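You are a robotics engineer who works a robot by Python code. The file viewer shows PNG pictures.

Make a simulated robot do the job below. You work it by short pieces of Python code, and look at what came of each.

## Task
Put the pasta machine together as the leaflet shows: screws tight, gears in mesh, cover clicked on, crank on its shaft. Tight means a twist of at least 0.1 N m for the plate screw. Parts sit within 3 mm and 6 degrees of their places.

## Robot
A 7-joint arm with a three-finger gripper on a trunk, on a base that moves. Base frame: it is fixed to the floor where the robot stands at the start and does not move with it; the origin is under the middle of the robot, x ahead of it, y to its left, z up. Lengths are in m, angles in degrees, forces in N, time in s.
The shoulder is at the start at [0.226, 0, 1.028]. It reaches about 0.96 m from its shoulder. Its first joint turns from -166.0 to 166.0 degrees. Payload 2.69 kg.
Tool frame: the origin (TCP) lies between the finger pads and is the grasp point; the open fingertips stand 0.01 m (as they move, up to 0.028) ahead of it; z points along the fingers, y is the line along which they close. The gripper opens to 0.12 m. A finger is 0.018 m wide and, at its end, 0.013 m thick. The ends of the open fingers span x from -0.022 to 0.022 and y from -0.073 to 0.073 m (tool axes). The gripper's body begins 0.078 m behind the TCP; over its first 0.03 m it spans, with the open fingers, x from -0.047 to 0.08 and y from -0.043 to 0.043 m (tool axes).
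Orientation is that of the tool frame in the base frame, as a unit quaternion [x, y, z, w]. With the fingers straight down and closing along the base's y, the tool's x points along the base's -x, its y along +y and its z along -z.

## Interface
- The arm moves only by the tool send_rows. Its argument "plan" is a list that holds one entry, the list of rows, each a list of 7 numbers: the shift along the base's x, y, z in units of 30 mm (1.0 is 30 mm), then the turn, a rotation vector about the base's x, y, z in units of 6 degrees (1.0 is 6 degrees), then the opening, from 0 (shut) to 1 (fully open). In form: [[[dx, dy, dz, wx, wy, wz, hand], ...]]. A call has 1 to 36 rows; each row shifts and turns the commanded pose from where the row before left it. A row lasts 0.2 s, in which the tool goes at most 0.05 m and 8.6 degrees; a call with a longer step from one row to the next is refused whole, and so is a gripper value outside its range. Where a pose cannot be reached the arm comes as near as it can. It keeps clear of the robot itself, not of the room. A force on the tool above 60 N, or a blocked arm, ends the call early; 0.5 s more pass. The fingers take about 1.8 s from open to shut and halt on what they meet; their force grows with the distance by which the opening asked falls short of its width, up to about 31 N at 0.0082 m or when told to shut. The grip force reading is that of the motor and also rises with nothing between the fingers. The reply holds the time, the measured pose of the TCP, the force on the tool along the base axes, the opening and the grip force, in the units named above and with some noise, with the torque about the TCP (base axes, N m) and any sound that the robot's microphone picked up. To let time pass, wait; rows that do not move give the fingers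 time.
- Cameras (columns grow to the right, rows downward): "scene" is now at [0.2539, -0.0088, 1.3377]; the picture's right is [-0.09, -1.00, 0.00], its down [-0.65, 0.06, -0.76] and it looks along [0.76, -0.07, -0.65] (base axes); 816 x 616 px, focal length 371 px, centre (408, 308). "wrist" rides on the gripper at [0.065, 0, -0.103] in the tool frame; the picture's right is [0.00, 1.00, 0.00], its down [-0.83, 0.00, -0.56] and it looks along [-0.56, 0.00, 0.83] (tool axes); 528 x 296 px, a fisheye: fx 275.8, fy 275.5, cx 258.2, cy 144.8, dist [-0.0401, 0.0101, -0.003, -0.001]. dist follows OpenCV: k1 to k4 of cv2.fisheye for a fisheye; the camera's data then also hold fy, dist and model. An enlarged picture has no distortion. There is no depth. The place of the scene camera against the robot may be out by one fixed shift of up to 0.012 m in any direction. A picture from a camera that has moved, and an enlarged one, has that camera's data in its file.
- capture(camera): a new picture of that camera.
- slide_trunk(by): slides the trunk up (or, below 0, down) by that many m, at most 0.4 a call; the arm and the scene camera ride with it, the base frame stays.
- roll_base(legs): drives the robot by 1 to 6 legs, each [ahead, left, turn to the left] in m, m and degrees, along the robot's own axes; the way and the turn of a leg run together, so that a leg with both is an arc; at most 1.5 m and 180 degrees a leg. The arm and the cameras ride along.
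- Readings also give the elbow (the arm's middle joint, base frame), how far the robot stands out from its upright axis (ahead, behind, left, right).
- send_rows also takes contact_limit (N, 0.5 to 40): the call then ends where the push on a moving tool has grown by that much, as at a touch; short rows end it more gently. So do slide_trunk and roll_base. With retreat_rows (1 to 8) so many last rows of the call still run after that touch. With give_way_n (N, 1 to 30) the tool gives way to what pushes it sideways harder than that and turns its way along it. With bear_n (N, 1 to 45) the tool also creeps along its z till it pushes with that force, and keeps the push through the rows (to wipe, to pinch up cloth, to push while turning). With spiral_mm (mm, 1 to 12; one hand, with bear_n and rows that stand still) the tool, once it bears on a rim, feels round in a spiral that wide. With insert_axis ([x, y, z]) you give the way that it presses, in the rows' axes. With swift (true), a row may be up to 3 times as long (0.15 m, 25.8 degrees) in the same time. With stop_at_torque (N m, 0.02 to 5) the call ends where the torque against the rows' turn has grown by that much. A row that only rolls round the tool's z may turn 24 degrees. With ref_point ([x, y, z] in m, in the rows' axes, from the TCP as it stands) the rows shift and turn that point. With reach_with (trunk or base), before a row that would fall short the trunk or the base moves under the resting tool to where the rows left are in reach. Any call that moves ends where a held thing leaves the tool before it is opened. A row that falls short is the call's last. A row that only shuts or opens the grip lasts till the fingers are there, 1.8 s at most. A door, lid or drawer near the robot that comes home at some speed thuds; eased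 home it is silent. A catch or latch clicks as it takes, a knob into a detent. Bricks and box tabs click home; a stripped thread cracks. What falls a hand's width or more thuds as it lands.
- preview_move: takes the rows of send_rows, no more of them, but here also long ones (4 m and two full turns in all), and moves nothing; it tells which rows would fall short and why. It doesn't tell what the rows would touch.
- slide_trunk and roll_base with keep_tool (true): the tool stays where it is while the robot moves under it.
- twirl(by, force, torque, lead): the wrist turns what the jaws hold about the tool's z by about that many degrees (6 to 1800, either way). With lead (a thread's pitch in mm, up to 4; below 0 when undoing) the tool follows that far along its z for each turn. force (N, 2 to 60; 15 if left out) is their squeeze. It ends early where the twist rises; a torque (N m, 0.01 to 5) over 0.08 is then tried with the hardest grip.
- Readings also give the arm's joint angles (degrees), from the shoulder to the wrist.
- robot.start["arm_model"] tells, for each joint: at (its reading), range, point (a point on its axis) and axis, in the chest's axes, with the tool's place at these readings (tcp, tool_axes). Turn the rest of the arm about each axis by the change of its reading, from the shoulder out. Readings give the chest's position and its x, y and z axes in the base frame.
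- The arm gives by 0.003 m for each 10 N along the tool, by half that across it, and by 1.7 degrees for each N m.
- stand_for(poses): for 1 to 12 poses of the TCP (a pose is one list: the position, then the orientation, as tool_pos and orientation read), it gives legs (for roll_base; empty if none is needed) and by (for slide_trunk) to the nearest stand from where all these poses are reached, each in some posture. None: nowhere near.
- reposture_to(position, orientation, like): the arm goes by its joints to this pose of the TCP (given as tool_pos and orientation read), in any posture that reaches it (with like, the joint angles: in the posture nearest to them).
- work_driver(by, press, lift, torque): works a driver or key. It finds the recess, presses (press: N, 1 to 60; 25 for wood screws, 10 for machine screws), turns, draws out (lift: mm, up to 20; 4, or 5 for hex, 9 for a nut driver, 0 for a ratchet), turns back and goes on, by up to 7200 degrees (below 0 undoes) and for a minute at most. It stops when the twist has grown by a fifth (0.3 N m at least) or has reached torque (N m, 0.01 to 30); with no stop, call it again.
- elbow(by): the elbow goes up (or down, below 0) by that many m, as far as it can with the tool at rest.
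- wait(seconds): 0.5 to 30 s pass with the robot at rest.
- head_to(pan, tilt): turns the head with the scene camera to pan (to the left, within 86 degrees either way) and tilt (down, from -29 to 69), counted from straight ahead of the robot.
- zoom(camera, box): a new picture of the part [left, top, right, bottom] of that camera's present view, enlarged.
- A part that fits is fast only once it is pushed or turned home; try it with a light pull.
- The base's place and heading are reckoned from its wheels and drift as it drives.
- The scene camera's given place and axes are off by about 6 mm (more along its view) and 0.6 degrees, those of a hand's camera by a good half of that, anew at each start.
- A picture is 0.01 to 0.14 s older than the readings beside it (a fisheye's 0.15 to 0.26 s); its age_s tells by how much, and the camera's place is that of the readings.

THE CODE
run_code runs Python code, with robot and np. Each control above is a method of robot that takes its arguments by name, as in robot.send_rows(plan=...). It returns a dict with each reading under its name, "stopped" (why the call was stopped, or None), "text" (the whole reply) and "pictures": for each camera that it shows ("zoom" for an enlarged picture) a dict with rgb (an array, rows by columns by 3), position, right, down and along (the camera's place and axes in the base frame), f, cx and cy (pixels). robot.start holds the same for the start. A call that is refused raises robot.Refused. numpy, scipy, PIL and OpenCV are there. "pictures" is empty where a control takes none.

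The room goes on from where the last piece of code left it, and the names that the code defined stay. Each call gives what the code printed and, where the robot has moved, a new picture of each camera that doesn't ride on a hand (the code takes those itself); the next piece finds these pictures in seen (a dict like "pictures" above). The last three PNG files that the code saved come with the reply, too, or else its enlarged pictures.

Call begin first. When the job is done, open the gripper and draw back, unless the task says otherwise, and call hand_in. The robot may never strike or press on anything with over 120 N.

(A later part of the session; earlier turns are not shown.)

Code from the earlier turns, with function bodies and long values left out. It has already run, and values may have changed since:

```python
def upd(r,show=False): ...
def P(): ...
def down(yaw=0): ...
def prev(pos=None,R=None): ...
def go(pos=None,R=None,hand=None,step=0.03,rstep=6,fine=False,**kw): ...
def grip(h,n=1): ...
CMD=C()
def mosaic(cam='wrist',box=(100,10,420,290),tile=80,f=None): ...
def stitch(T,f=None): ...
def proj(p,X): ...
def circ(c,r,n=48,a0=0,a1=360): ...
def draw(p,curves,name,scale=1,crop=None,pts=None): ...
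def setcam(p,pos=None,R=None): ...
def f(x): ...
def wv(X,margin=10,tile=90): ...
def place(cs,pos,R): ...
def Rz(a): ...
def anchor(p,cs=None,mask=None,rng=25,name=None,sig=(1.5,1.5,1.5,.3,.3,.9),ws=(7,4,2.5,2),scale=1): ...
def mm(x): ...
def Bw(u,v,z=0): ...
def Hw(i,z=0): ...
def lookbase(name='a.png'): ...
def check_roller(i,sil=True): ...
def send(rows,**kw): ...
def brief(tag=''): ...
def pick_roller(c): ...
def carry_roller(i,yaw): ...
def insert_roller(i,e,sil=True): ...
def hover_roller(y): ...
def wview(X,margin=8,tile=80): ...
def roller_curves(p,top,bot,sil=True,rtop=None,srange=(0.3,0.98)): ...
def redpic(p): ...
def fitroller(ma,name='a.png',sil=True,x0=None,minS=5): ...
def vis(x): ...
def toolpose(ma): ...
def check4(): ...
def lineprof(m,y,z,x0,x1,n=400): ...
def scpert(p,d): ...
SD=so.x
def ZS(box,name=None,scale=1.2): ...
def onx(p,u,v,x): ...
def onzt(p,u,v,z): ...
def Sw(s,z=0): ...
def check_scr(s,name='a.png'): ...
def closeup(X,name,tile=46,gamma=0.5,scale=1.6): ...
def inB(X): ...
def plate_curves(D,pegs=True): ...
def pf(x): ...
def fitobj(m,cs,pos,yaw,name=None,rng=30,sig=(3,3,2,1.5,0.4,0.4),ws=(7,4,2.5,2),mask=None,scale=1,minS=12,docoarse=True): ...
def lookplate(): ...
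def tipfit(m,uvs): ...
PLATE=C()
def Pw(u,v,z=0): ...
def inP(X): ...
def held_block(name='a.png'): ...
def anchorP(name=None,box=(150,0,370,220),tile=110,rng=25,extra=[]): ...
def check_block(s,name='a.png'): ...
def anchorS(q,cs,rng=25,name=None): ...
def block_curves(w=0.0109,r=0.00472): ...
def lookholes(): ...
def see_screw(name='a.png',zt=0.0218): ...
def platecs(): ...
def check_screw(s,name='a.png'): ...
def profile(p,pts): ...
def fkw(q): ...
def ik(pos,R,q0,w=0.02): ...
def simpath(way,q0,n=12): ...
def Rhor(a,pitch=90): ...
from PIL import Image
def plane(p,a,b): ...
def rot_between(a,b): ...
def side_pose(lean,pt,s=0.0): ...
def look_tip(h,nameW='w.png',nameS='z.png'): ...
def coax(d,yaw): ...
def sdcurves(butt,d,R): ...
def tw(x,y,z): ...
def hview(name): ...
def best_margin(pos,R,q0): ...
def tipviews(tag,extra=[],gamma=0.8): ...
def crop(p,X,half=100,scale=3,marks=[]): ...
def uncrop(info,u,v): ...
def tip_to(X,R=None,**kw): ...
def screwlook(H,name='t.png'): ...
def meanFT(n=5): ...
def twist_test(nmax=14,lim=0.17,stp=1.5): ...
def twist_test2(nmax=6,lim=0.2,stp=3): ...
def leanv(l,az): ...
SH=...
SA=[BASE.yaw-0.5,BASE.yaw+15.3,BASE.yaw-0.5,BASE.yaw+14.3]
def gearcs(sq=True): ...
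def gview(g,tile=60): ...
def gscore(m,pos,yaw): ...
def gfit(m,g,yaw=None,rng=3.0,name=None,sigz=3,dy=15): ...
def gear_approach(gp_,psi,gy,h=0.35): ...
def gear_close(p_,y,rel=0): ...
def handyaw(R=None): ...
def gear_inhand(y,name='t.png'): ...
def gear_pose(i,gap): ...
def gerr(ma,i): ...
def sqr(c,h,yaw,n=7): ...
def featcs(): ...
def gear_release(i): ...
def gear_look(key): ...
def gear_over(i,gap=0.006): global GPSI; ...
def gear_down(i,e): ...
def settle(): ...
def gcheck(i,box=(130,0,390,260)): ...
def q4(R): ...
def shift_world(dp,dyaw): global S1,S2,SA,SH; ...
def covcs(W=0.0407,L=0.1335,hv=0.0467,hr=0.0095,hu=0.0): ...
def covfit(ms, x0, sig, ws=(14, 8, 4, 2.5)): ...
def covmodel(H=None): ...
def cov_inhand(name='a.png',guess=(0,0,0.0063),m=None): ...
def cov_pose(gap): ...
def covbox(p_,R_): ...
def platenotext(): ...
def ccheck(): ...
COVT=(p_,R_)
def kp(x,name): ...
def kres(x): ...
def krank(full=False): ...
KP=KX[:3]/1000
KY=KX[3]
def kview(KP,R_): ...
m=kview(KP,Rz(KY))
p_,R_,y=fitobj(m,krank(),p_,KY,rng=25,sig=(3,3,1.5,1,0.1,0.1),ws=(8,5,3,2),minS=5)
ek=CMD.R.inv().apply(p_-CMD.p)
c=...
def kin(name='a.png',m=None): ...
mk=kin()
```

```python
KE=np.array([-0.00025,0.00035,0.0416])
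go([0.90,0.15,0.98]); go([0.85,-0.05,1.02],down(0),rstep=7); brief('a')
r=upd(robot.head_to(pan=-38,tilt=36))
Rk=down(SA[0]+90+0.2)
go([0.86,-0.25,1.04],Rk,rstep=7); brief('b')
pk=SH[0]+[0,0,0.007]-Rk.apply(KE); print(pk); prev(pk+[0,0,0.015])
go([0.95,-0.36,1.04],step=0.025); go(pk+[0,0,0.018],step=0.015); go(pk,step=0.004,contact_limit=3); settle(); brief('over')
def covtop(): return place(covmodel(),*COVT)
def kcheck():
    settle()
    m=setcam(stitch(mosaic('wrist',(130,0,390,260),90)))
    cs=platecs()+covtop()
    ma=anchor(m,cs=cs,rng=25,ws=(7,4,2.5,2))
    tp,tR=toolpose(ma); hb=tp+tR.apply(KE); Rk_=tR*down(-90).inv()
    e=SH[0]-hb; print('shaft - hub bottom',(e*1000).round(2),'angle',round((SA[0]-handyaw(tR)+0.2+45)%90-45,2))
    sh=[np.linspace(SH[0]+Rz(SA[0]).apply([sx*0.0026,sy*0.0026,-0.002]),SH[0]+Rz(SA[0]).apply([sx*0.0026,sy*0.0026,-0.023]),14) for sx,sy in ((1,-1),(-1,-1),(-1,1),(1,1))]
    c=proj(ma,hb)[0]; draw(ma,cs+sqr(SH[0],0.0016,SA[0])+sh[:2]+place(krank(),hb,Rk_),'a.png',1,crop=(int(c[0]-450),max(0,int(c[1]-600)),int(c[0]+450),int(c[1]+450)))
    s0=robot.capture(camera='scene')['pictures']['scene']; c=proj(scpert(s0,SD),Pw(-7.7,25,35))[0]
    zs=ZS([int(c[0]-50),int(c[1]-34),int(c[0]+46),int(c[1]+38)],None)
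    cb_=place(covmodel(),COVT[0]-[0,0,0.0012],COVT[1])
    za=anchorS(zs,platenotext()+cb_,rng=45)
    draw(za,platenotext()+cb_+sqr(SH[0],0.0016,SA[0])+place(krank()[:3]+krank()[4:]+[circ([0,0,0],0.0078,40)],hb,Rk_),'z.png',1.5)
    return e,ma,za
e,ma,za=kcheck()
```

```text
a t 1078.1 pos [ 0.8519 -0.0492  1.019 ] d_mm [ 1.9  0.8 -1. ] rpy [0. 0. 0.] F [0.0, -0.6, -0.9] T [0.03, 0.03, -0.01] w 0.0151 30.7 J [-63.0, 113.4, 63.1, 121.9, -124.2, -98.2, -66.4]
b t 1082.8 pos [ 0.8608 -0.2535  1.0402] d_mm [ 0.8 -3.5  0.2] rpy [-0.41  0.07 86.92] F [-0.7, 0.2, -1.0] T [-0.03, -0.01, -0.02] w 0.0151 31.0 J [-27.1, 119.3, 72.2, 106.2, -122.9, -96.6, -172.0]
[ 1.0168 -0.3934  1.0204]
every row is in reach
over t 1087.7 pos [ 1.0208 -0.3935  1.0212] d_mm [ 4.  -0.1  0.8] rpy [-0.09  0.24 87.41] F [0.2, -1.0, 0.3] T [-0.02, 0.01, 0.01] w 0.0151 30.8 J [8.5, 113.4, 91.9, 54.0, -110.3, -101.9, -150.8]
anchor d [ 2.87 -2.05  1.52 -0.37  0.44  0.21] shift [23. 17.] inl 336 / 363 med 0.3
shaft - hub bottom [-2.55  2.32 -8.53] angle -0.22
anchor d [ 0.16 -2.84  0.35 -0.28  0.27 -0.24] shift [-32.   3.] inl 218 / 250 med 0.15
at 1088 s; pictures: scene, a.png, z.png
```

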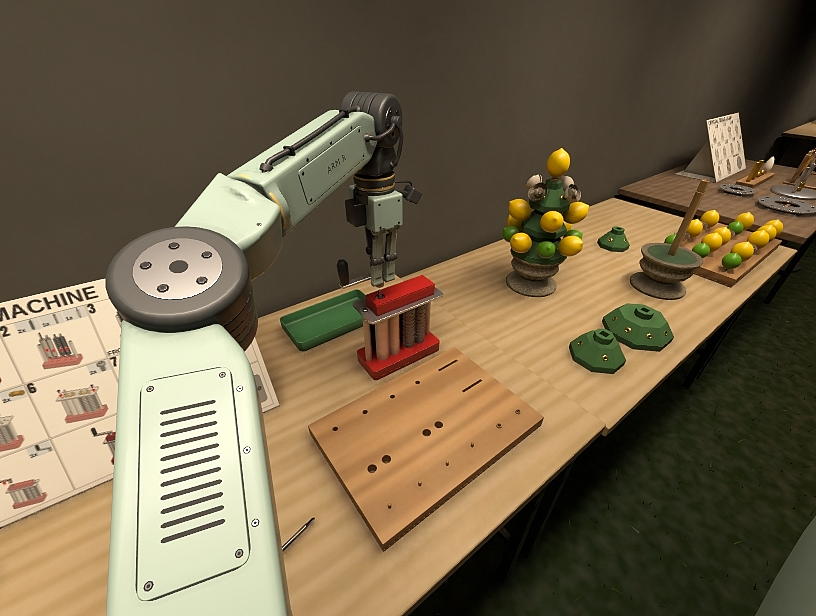

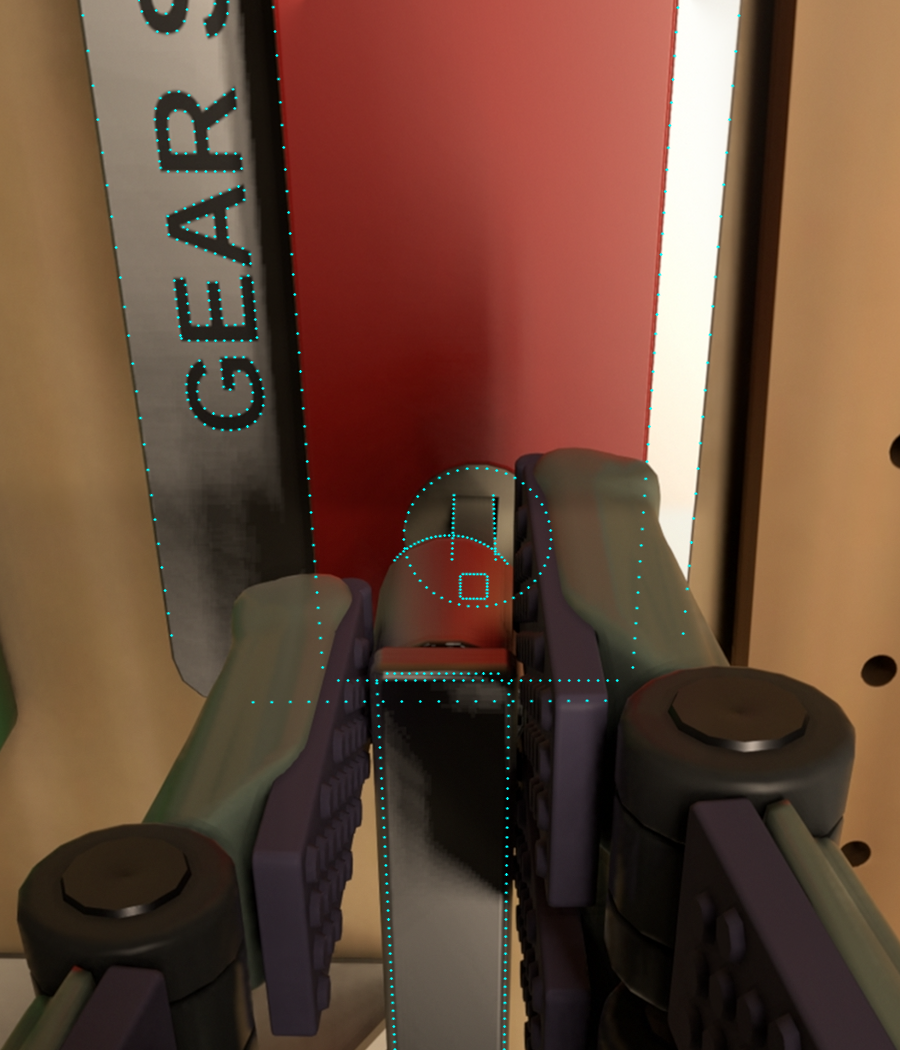

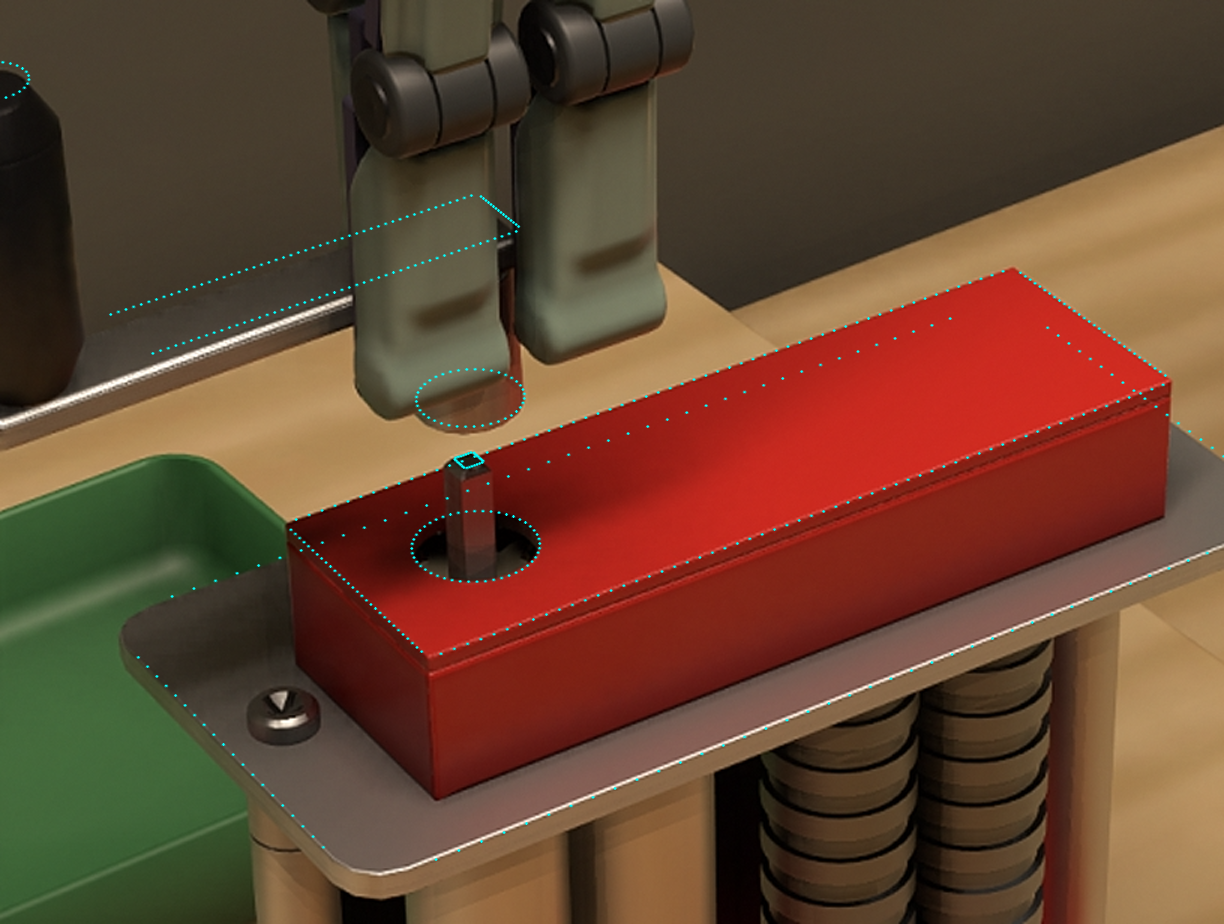

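```python
go(CMD.p+[e[0]*0.85,e[1]*0.85,-0.004],step=0.002,contact_limit=3); brief('corr')
e,ma,za=kcheck()
```

```text
corr t 1089.2 pos [ 1.0168 -0.391   1.0164] d_mm [2.1 0.5 0. ] rpy [-0.09  0.24 87.41] F [0.3, -0.8, 0.0] T [-0.04, -0.02, -0.01] w 0.0151 30.9 J [7.4, 113.3, 91.6, 56.1, -110.4, -101.4, -151.9]
anchor d [ 1.85 -1.94  2.09 -0.34  0.48  0.21] shift [16. 15.] inl 327 / 348 med 0.27
shaft - hub bottom [ 0.67  0.21 -5.09] angle -0.21
anchor d [ 0.14 -2.88  0.3  -0.28  0.27 -0.24] shift [-32.   3.] inl 213 / 241 med 0.16
at 1090 s; pictures: scene, a.png, z.png
```

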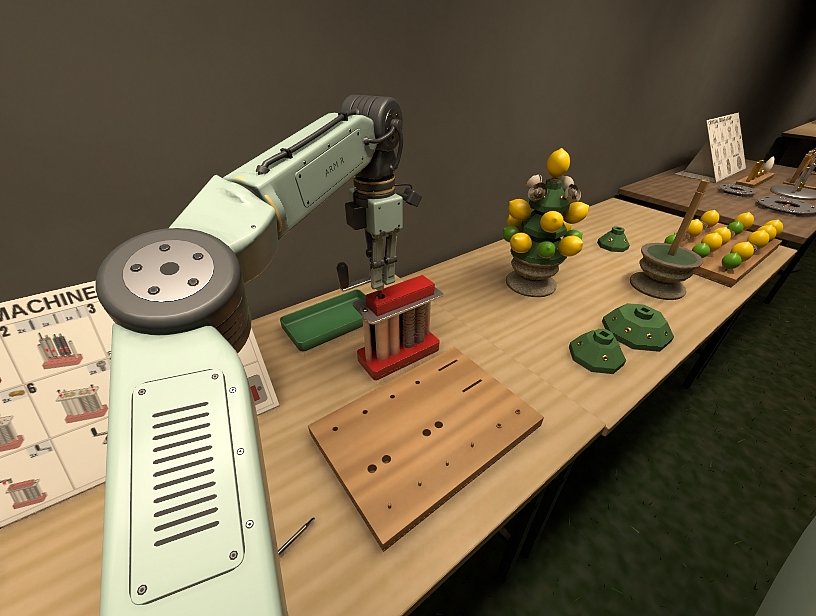

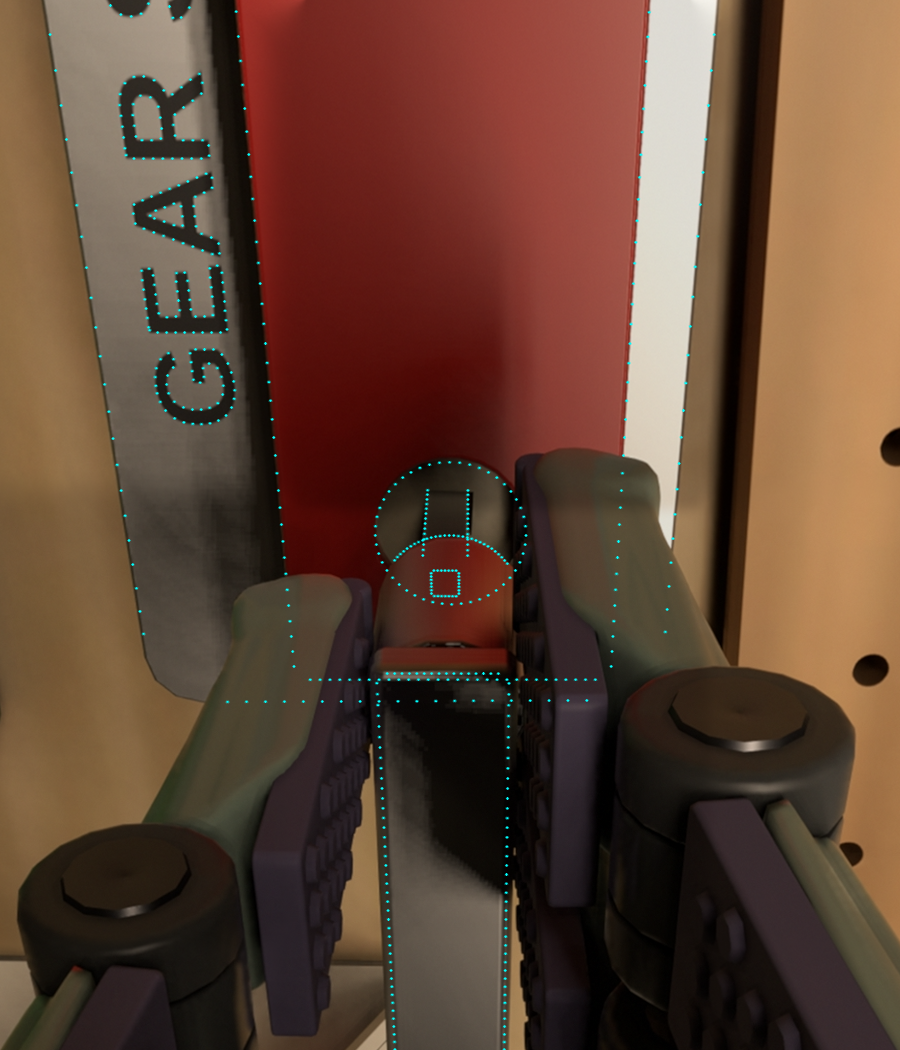

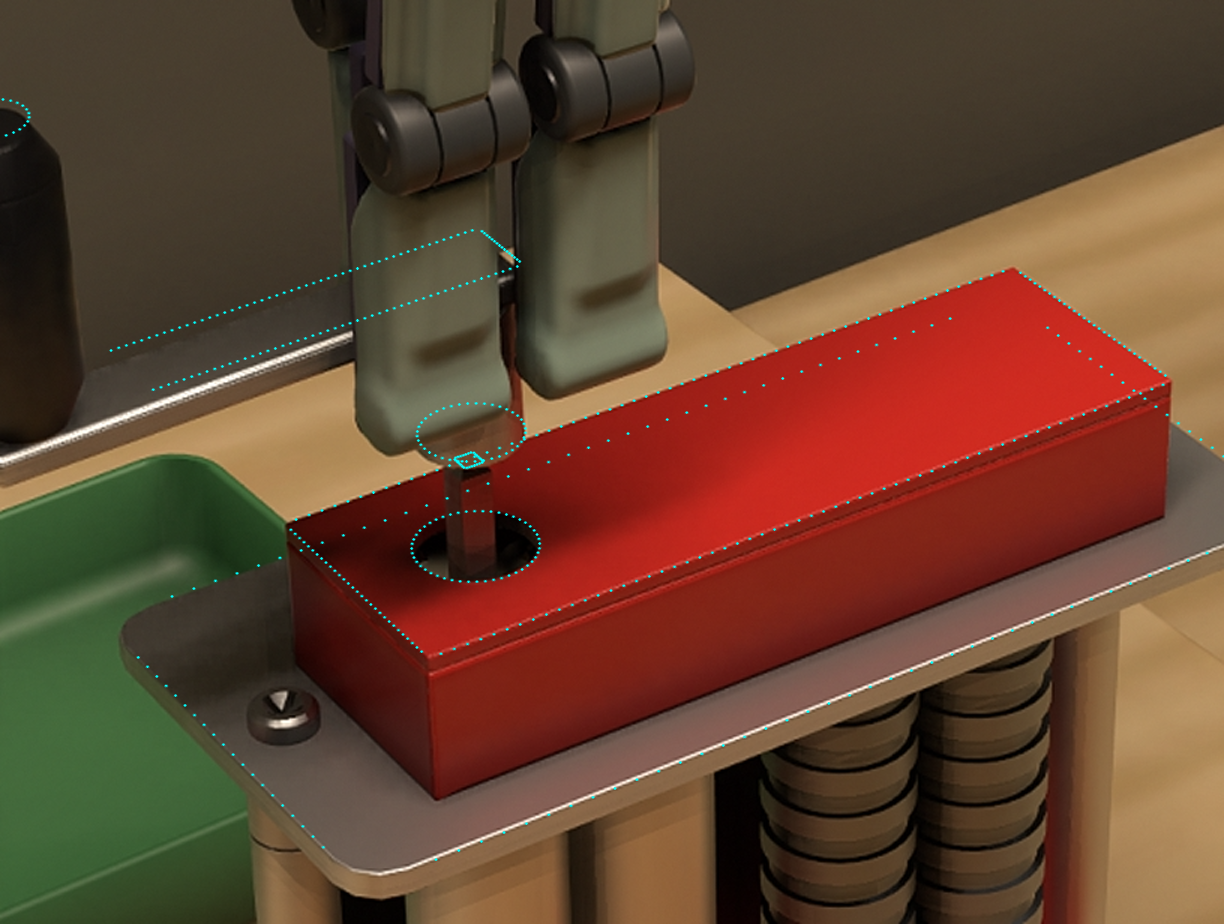

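```python
zk0=CMD.p[2]+e[2]
go(CMD.p+[0.0004,0.0001,-0.002],step=0.001,contact_limit=3)
r=go([CMD.p[0],CMD.p[1],zk0-0.028],step=0.001,contact_limit=3.5); brief('down'); print('depth on shaft mm',(zk0-CMD.p[2])*1000)
e,ma,za=kcheck()
```

```text
STOPPED: stopped in row 27: the force on the tool changed by as much as was ask
down t 1096.5 pos [ 1.0169 -0.3918  0.9903] d_mm [ 1.8 -0.4  0. ] rpy [-0.09  0.24 87.41] F [-0.1, -0.3, 0.2] T [0.0, -0.04, 0.01] w 0.0151 30.0 J [6.1, 111.1, 91.6, 59.3, -109.1, -99.2, -153.3]
depth on shaft mm 21.006476892518666
anchor d [ 1.72 -2.15  1.57 -0.31  0.51  0.23] shift [19. 18.] inl 296 / 327 med 0.29
shaft - hub bottom [ 0.42  0.31 21.52] angle -0.23
anchor d [ 0.35 -2.64  0.72 -0.27  0.3  -0.25] shift [-32.   3.] inl 173 / 213 med 0.22
at 1097 s; pictures: scene, a.png, z.png
```

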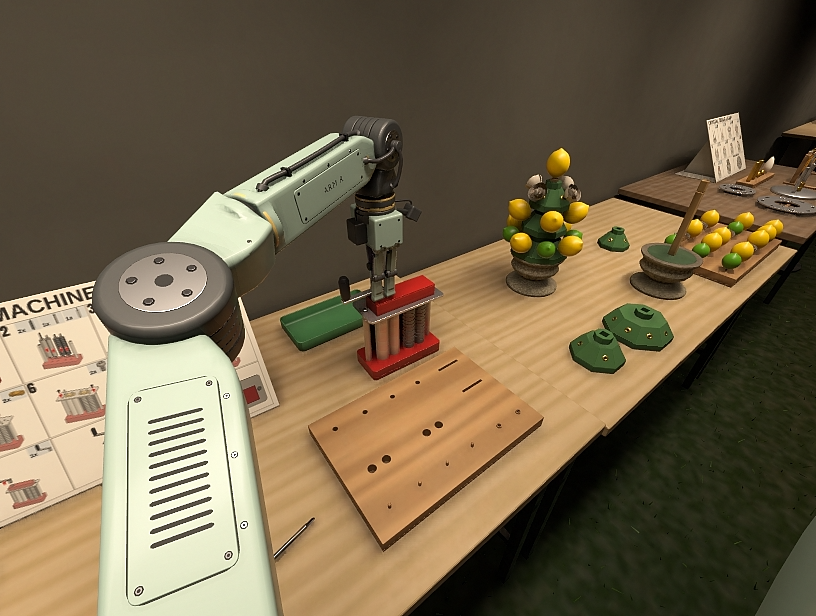

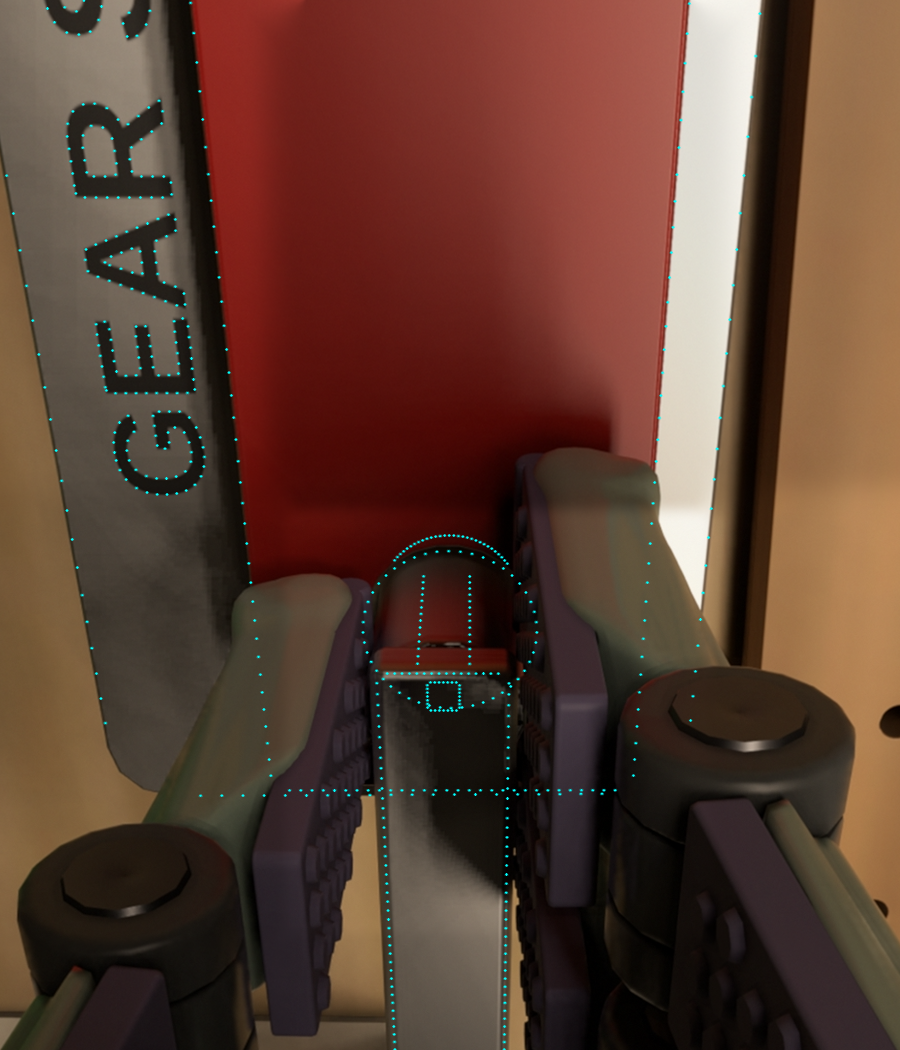

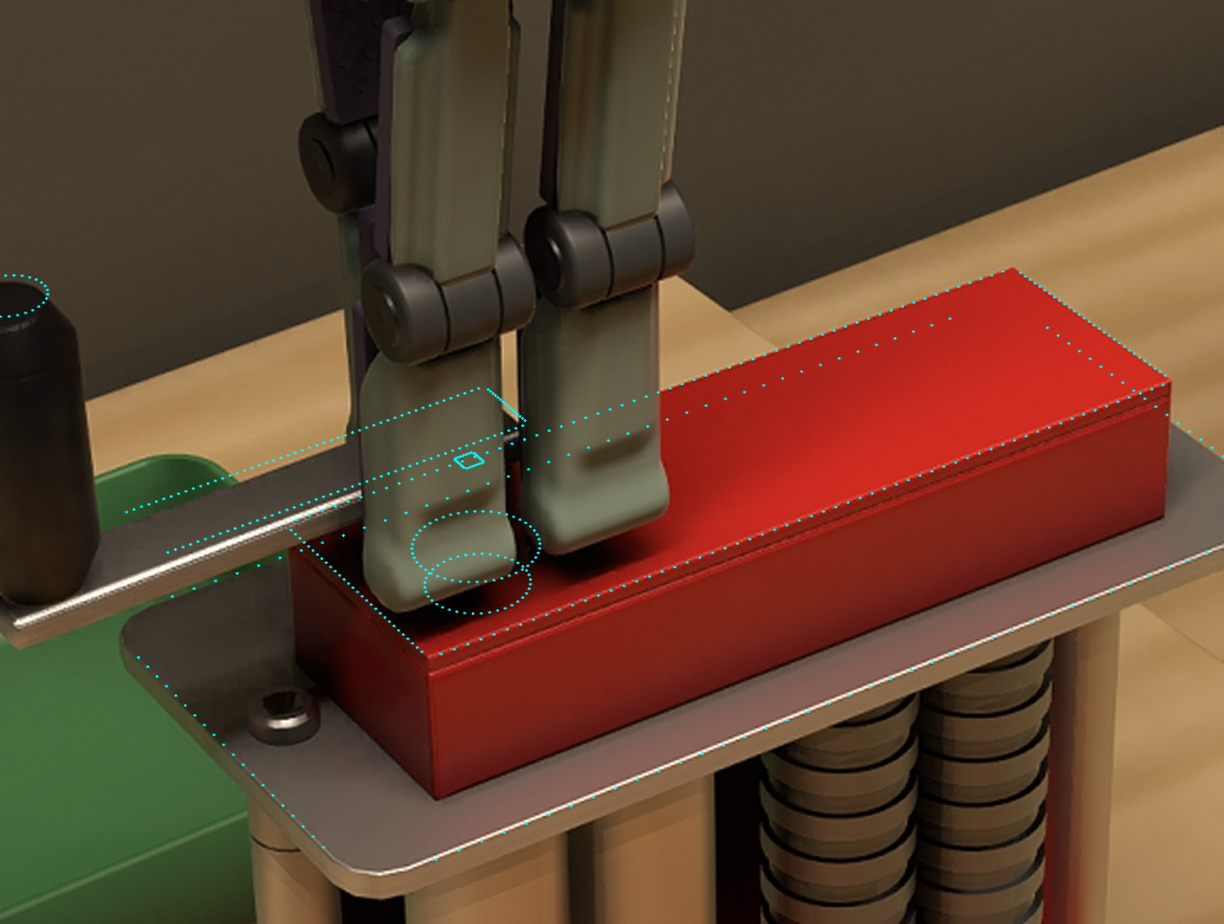

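```python
zs0=CMD.p[2]; print(P(),meanFT(3))
for i in range(8):
    go(CMD.p-[0,0,0.001],step=0.002); F_,T_=meanFT(2); print('press',F_,T_,P())
    if F_[2]>9.5: break
zp=P()[2]
go([CMD.p[0],CMD.p[1],zp-0.001],step=0.002); print('back',meanFT(3),P())
e,ma,za=kcheck()
```

```text
[ 1.0169 -0.3918  0.9903] (array([ 0.13, -0.2 , -0.13]), array([-0.013, -0.027,  0.013]))
press [-0.15 -0.8   2.35] [ 0.005 -0.015 -0.005] [ 1.0168 -0.3918  0.9903]
press [ 0.9  -1.05  4.55] [-0.005 -0.04   0.005] [ 1.0167 -0.3918  0.9902]
press [ 0.4 -0.7  6.1] [-0.015 -0.045 -0.015] [ 1.0166 -0.3918  0.9902]
press [-0.85 -0.2   7.7 ] [ 0.04   0.04  -0.005] [ 1.0169 -0.3918  0.9902]
press [-0.3 -1.3  9.9] [ 0.035 -0.04   0.   ] [ 1.0167 -0.3917  0.9901]
back (array([-1.27, -1.37,  2.33]), array([-0.017,  0.047,  0.027])) [ 1.0181 -0.3917  0.9896]
anchor d [ 2.43 -2.11  2.7  -0.36  0.56  0.2 ] shift [25. 14.] inl 302 / 329 med 0.28
shaft - hub bottom [-0.26  0.3  21.59] angle -0.2
anchor d [ 0.32 -2.81  0.7  -0.27  0.3  -0.24] shift [-33.   3.] inl 170 / 212 med 0.23
at 1105 s; pictures: scene, a.png, z.png
```

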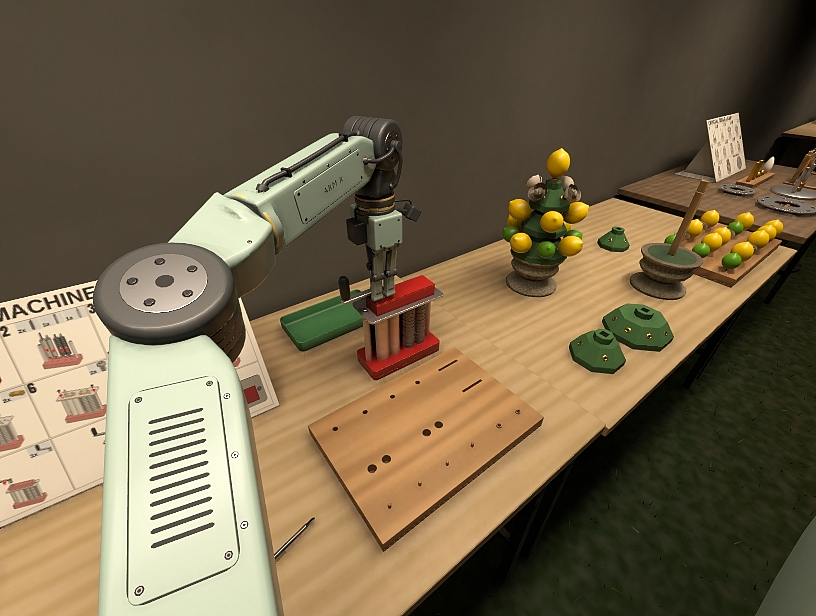

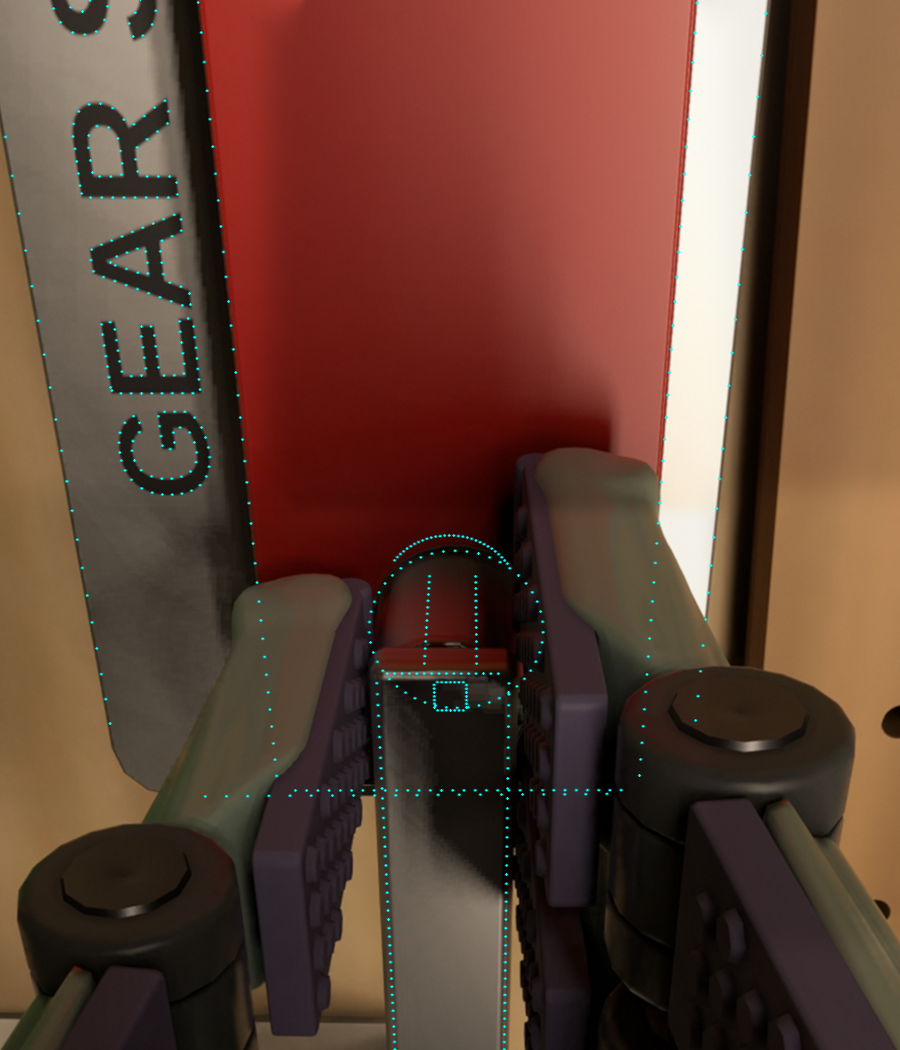

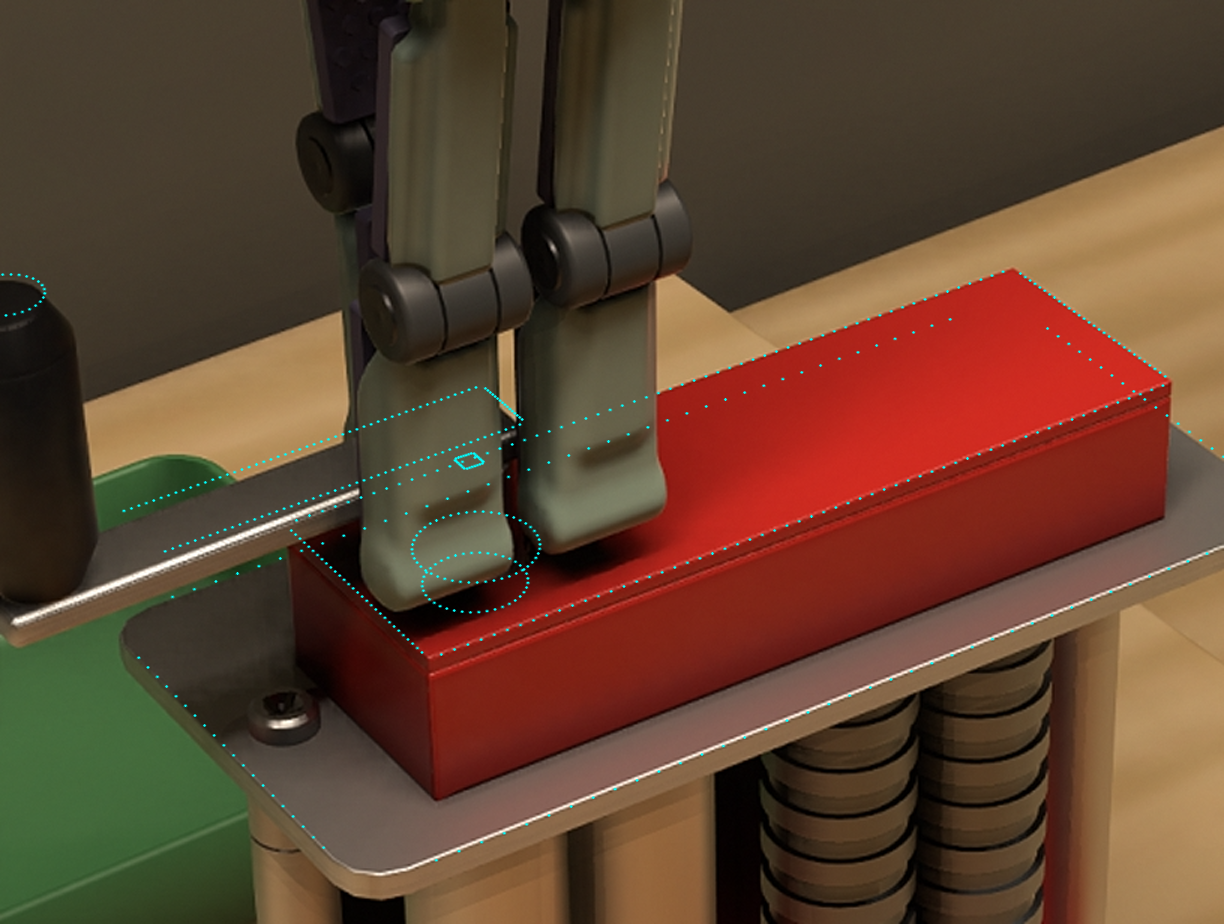

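```python
go(CMD.p+[-0.0003,0,0.0008],step=0.002)
grip(0.15,2); grip(0.35,2); brief('open')
go(CMD.p+[0,0,0.02],step=0.004,contact_limit=4); go([CMD.p[0],CMD.p[1],1.05],step=0.012); settle(); brief('up')
m=setcam(stitch(mosaic('wrist',(130,0,390,280),90))); ma=anchor(m,cs=platecs()+covtop(),rng=25)
hb=SH[0]-[0,0,0.0222]
p_,R_,y=fitobj(ma,krank(),hb,SA[0]+180,sig=(1.5,1.5,1.5,2,2,2),ws=(10,6,3,2),minS=5,docoarse=False)
print('hub bottom in plate',inP(p_),'shaft',inP(SH[0]),'yaw vs plate',y-180-PLATE.yaw)
draw(ma,platecs()+covtop()+place(krank(),p_,R_),'a.png',0.7)
go([0.88,-0.33,1.06],down(45),step=0.02); go([0.80,-0.55,1.03],down(0),hand=1.0); brief('aside')
s0=robot.capture(camera='scene')['pictures']['scene']; c=proj(scpert(s0,SD),Pw(0,20,-20))[0]
zs=ZS([int(c[0]-100),int(c[1]-75),int(c[0]+100),int(c[1]+75)],'z.png',scale=1.5)
```

```text
NOTE: ['mean force: [-0.24, -0.06, 0.37]']
  NOTE: ['mean force: [0.06, -0.18, -0.04]']
open t 1106.9 pos [ 1.0181 -0.3916  0.9896] d_mm [ 3.3 -0.2 -0.3] rpy [-0.    0.16 87.25] F [-0.1, -0.4, 0.0] T [0.0, 0.0, 0.02] w 0.0419 0.1 J [6.2, 111.0, 91.4, 59.0, -108.9, -99.4, -153.2]
up t 1110.0 pos [ 1.0177 -0.3908  1.0506] d_mm [2.9 0.6 0.6] rpy [-0.    0.16 87.25] F [0.6, -0.4, 0.0] T [0.03, 0.02, 0.02] w 0.0419 0.1 J [9.7, 114.4, 89.0, 50.8, -108.8, -105.8, -149.9]
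anchor d [ 2.36 -0.95  1.69 -0.47  0.44  0.25] shift [15. 11.] inl 357 / 400 med 0.28
obj [1016.59 -393.32  950.5   176.89    0.3     1.06] inl 92 / 154 sd [0.07 0.07 0.12 0.07 0.11 0.15]
hub bottom in plate [-7.1 46.9 19.4] shaft [-7.2 47.  40.7] yaw vs plate -0.5455481545220238
aside t 1114.1 pos [ 0.805  -0.551   1.0298] d_mm [ 5.  -1.  -0.2] rpy [ 0.11  0.11 -0.23] F [0.1, -0.3, -0.2] T [-0.03, 0.04, -0.01] w 0.1201 0.0 J [29.3, 111.7, 84.2, 60.7, -106.7, -105.3, -92.4]
at 1114 s; pictures: scene, a.png, z.png
```

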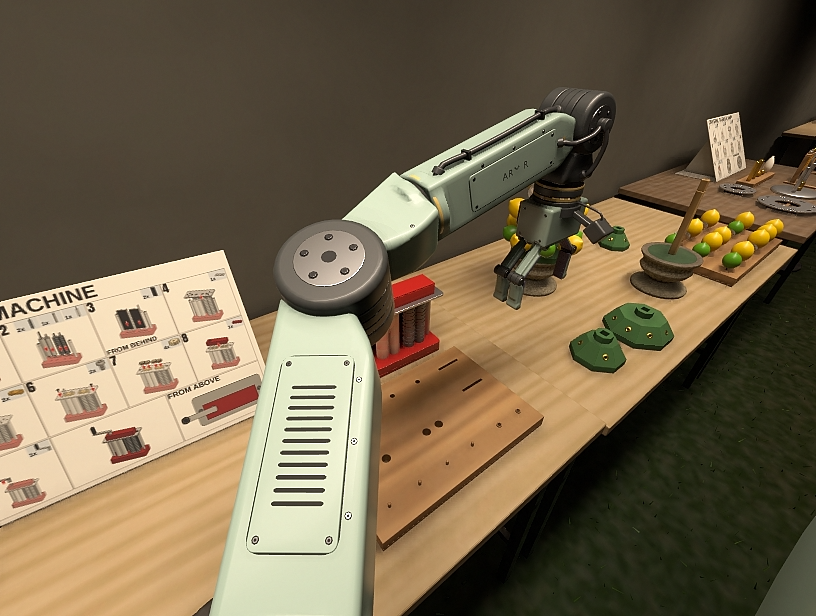

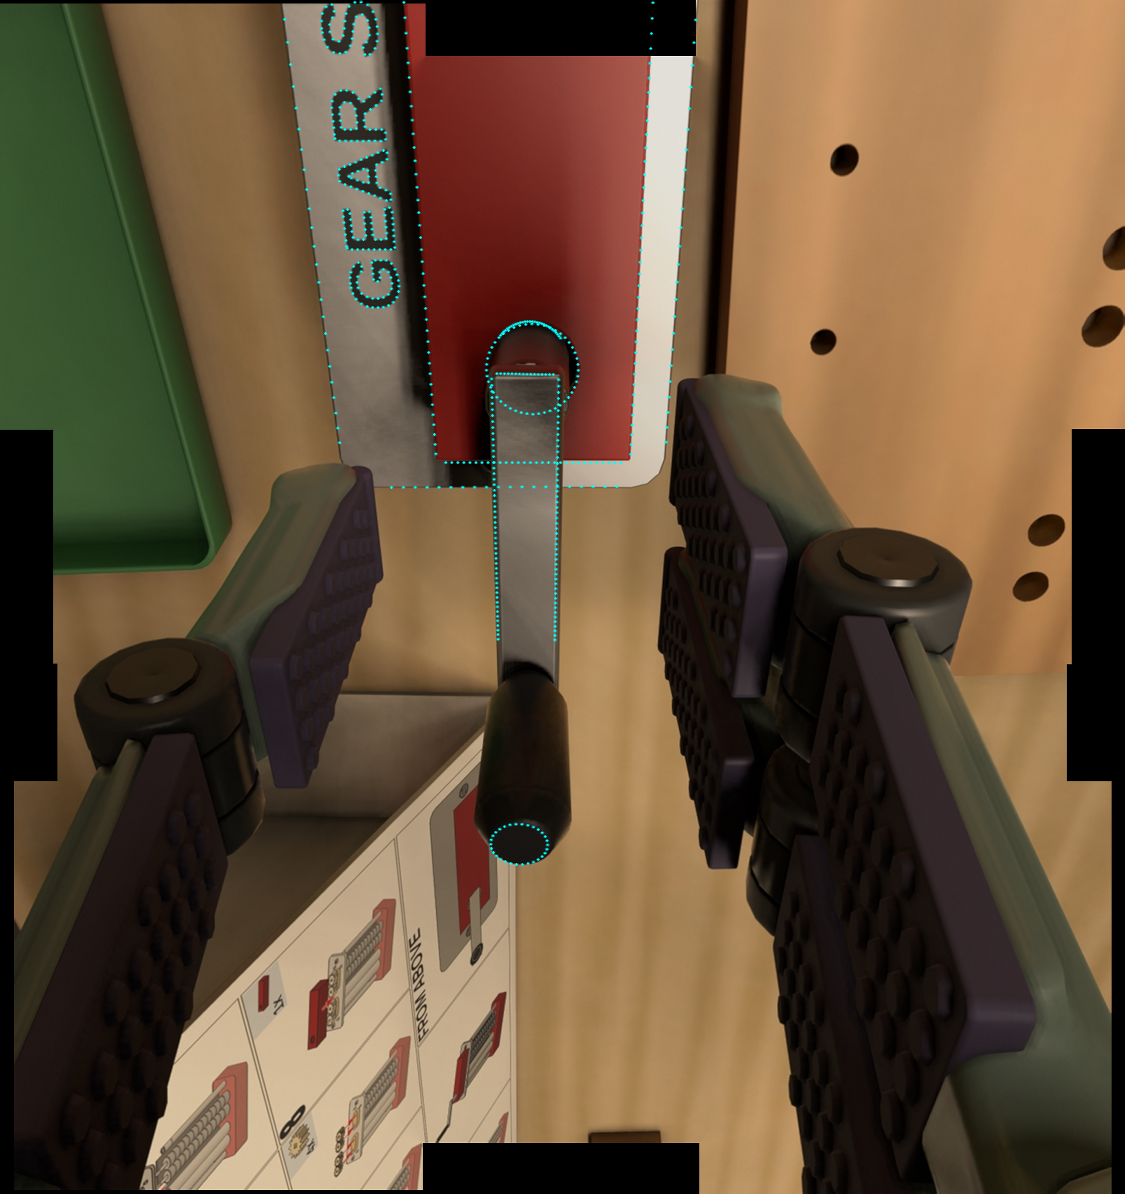

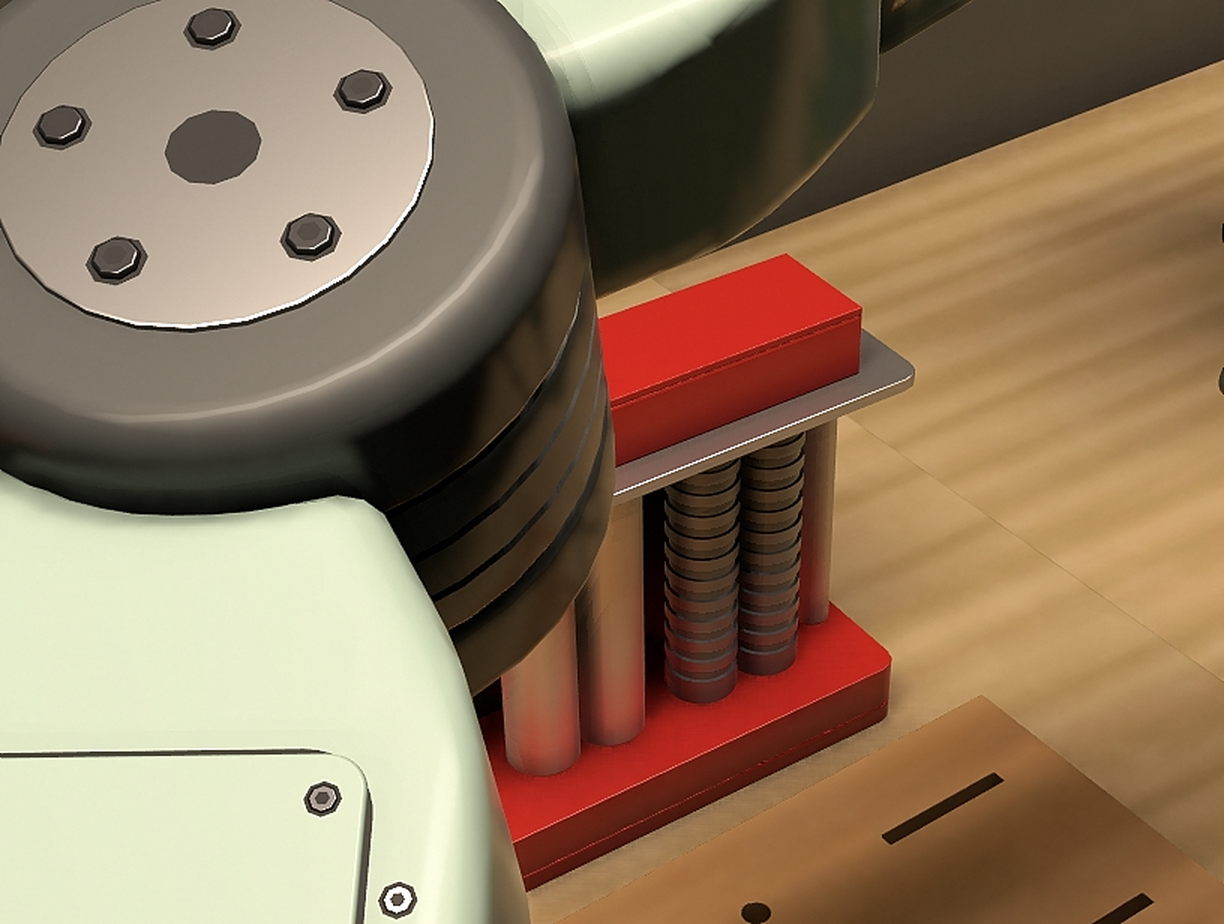

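```python
go([0.80,-0.25,1.04],down(-20)); go([0.80,0.12,1.03],down(-45)); brief('park')
r=upd(robot.head_to(pan=-30,tilt=38)); upd(robot.wait(seconds=3))
s0=robot.capture(camera='scene')['pictures']['scene']; c=proj(scpert(s0,SD),Pw(0,20,-20))[0]
zs=ZS([int(c[0]-100),int(c[1]-75),int(c[0]+100),int(c[1]+75)],'z.png',scale=1.5)
c=proj(scpert(s0,SD),Pw(0,30,35))[0]
z2=ZS([int(c[0]-60),int(c[1]-45),int(c[0]+56),int(c[1]+42)],'z2.png',scale=1.5)
r=upd(robot.head_to(pan=-5,tilt=42))
```

```text
park t 1119.7 pos [0.8022 0.1196 1.0322] d_mm [ 2.2 -0.4  2.2] rpy [ -0.17  -0.19 -45.18] F [-0.1, 0.3, 0.3] T [-0.01, 0.0, -0.02] w 0.1201 0.1 J [-91.6, 107.0, 57.2, 124.0, -123.8, -105.2, 3.7]
at 1125 s; pictures: scene, z.png, z2.png
```

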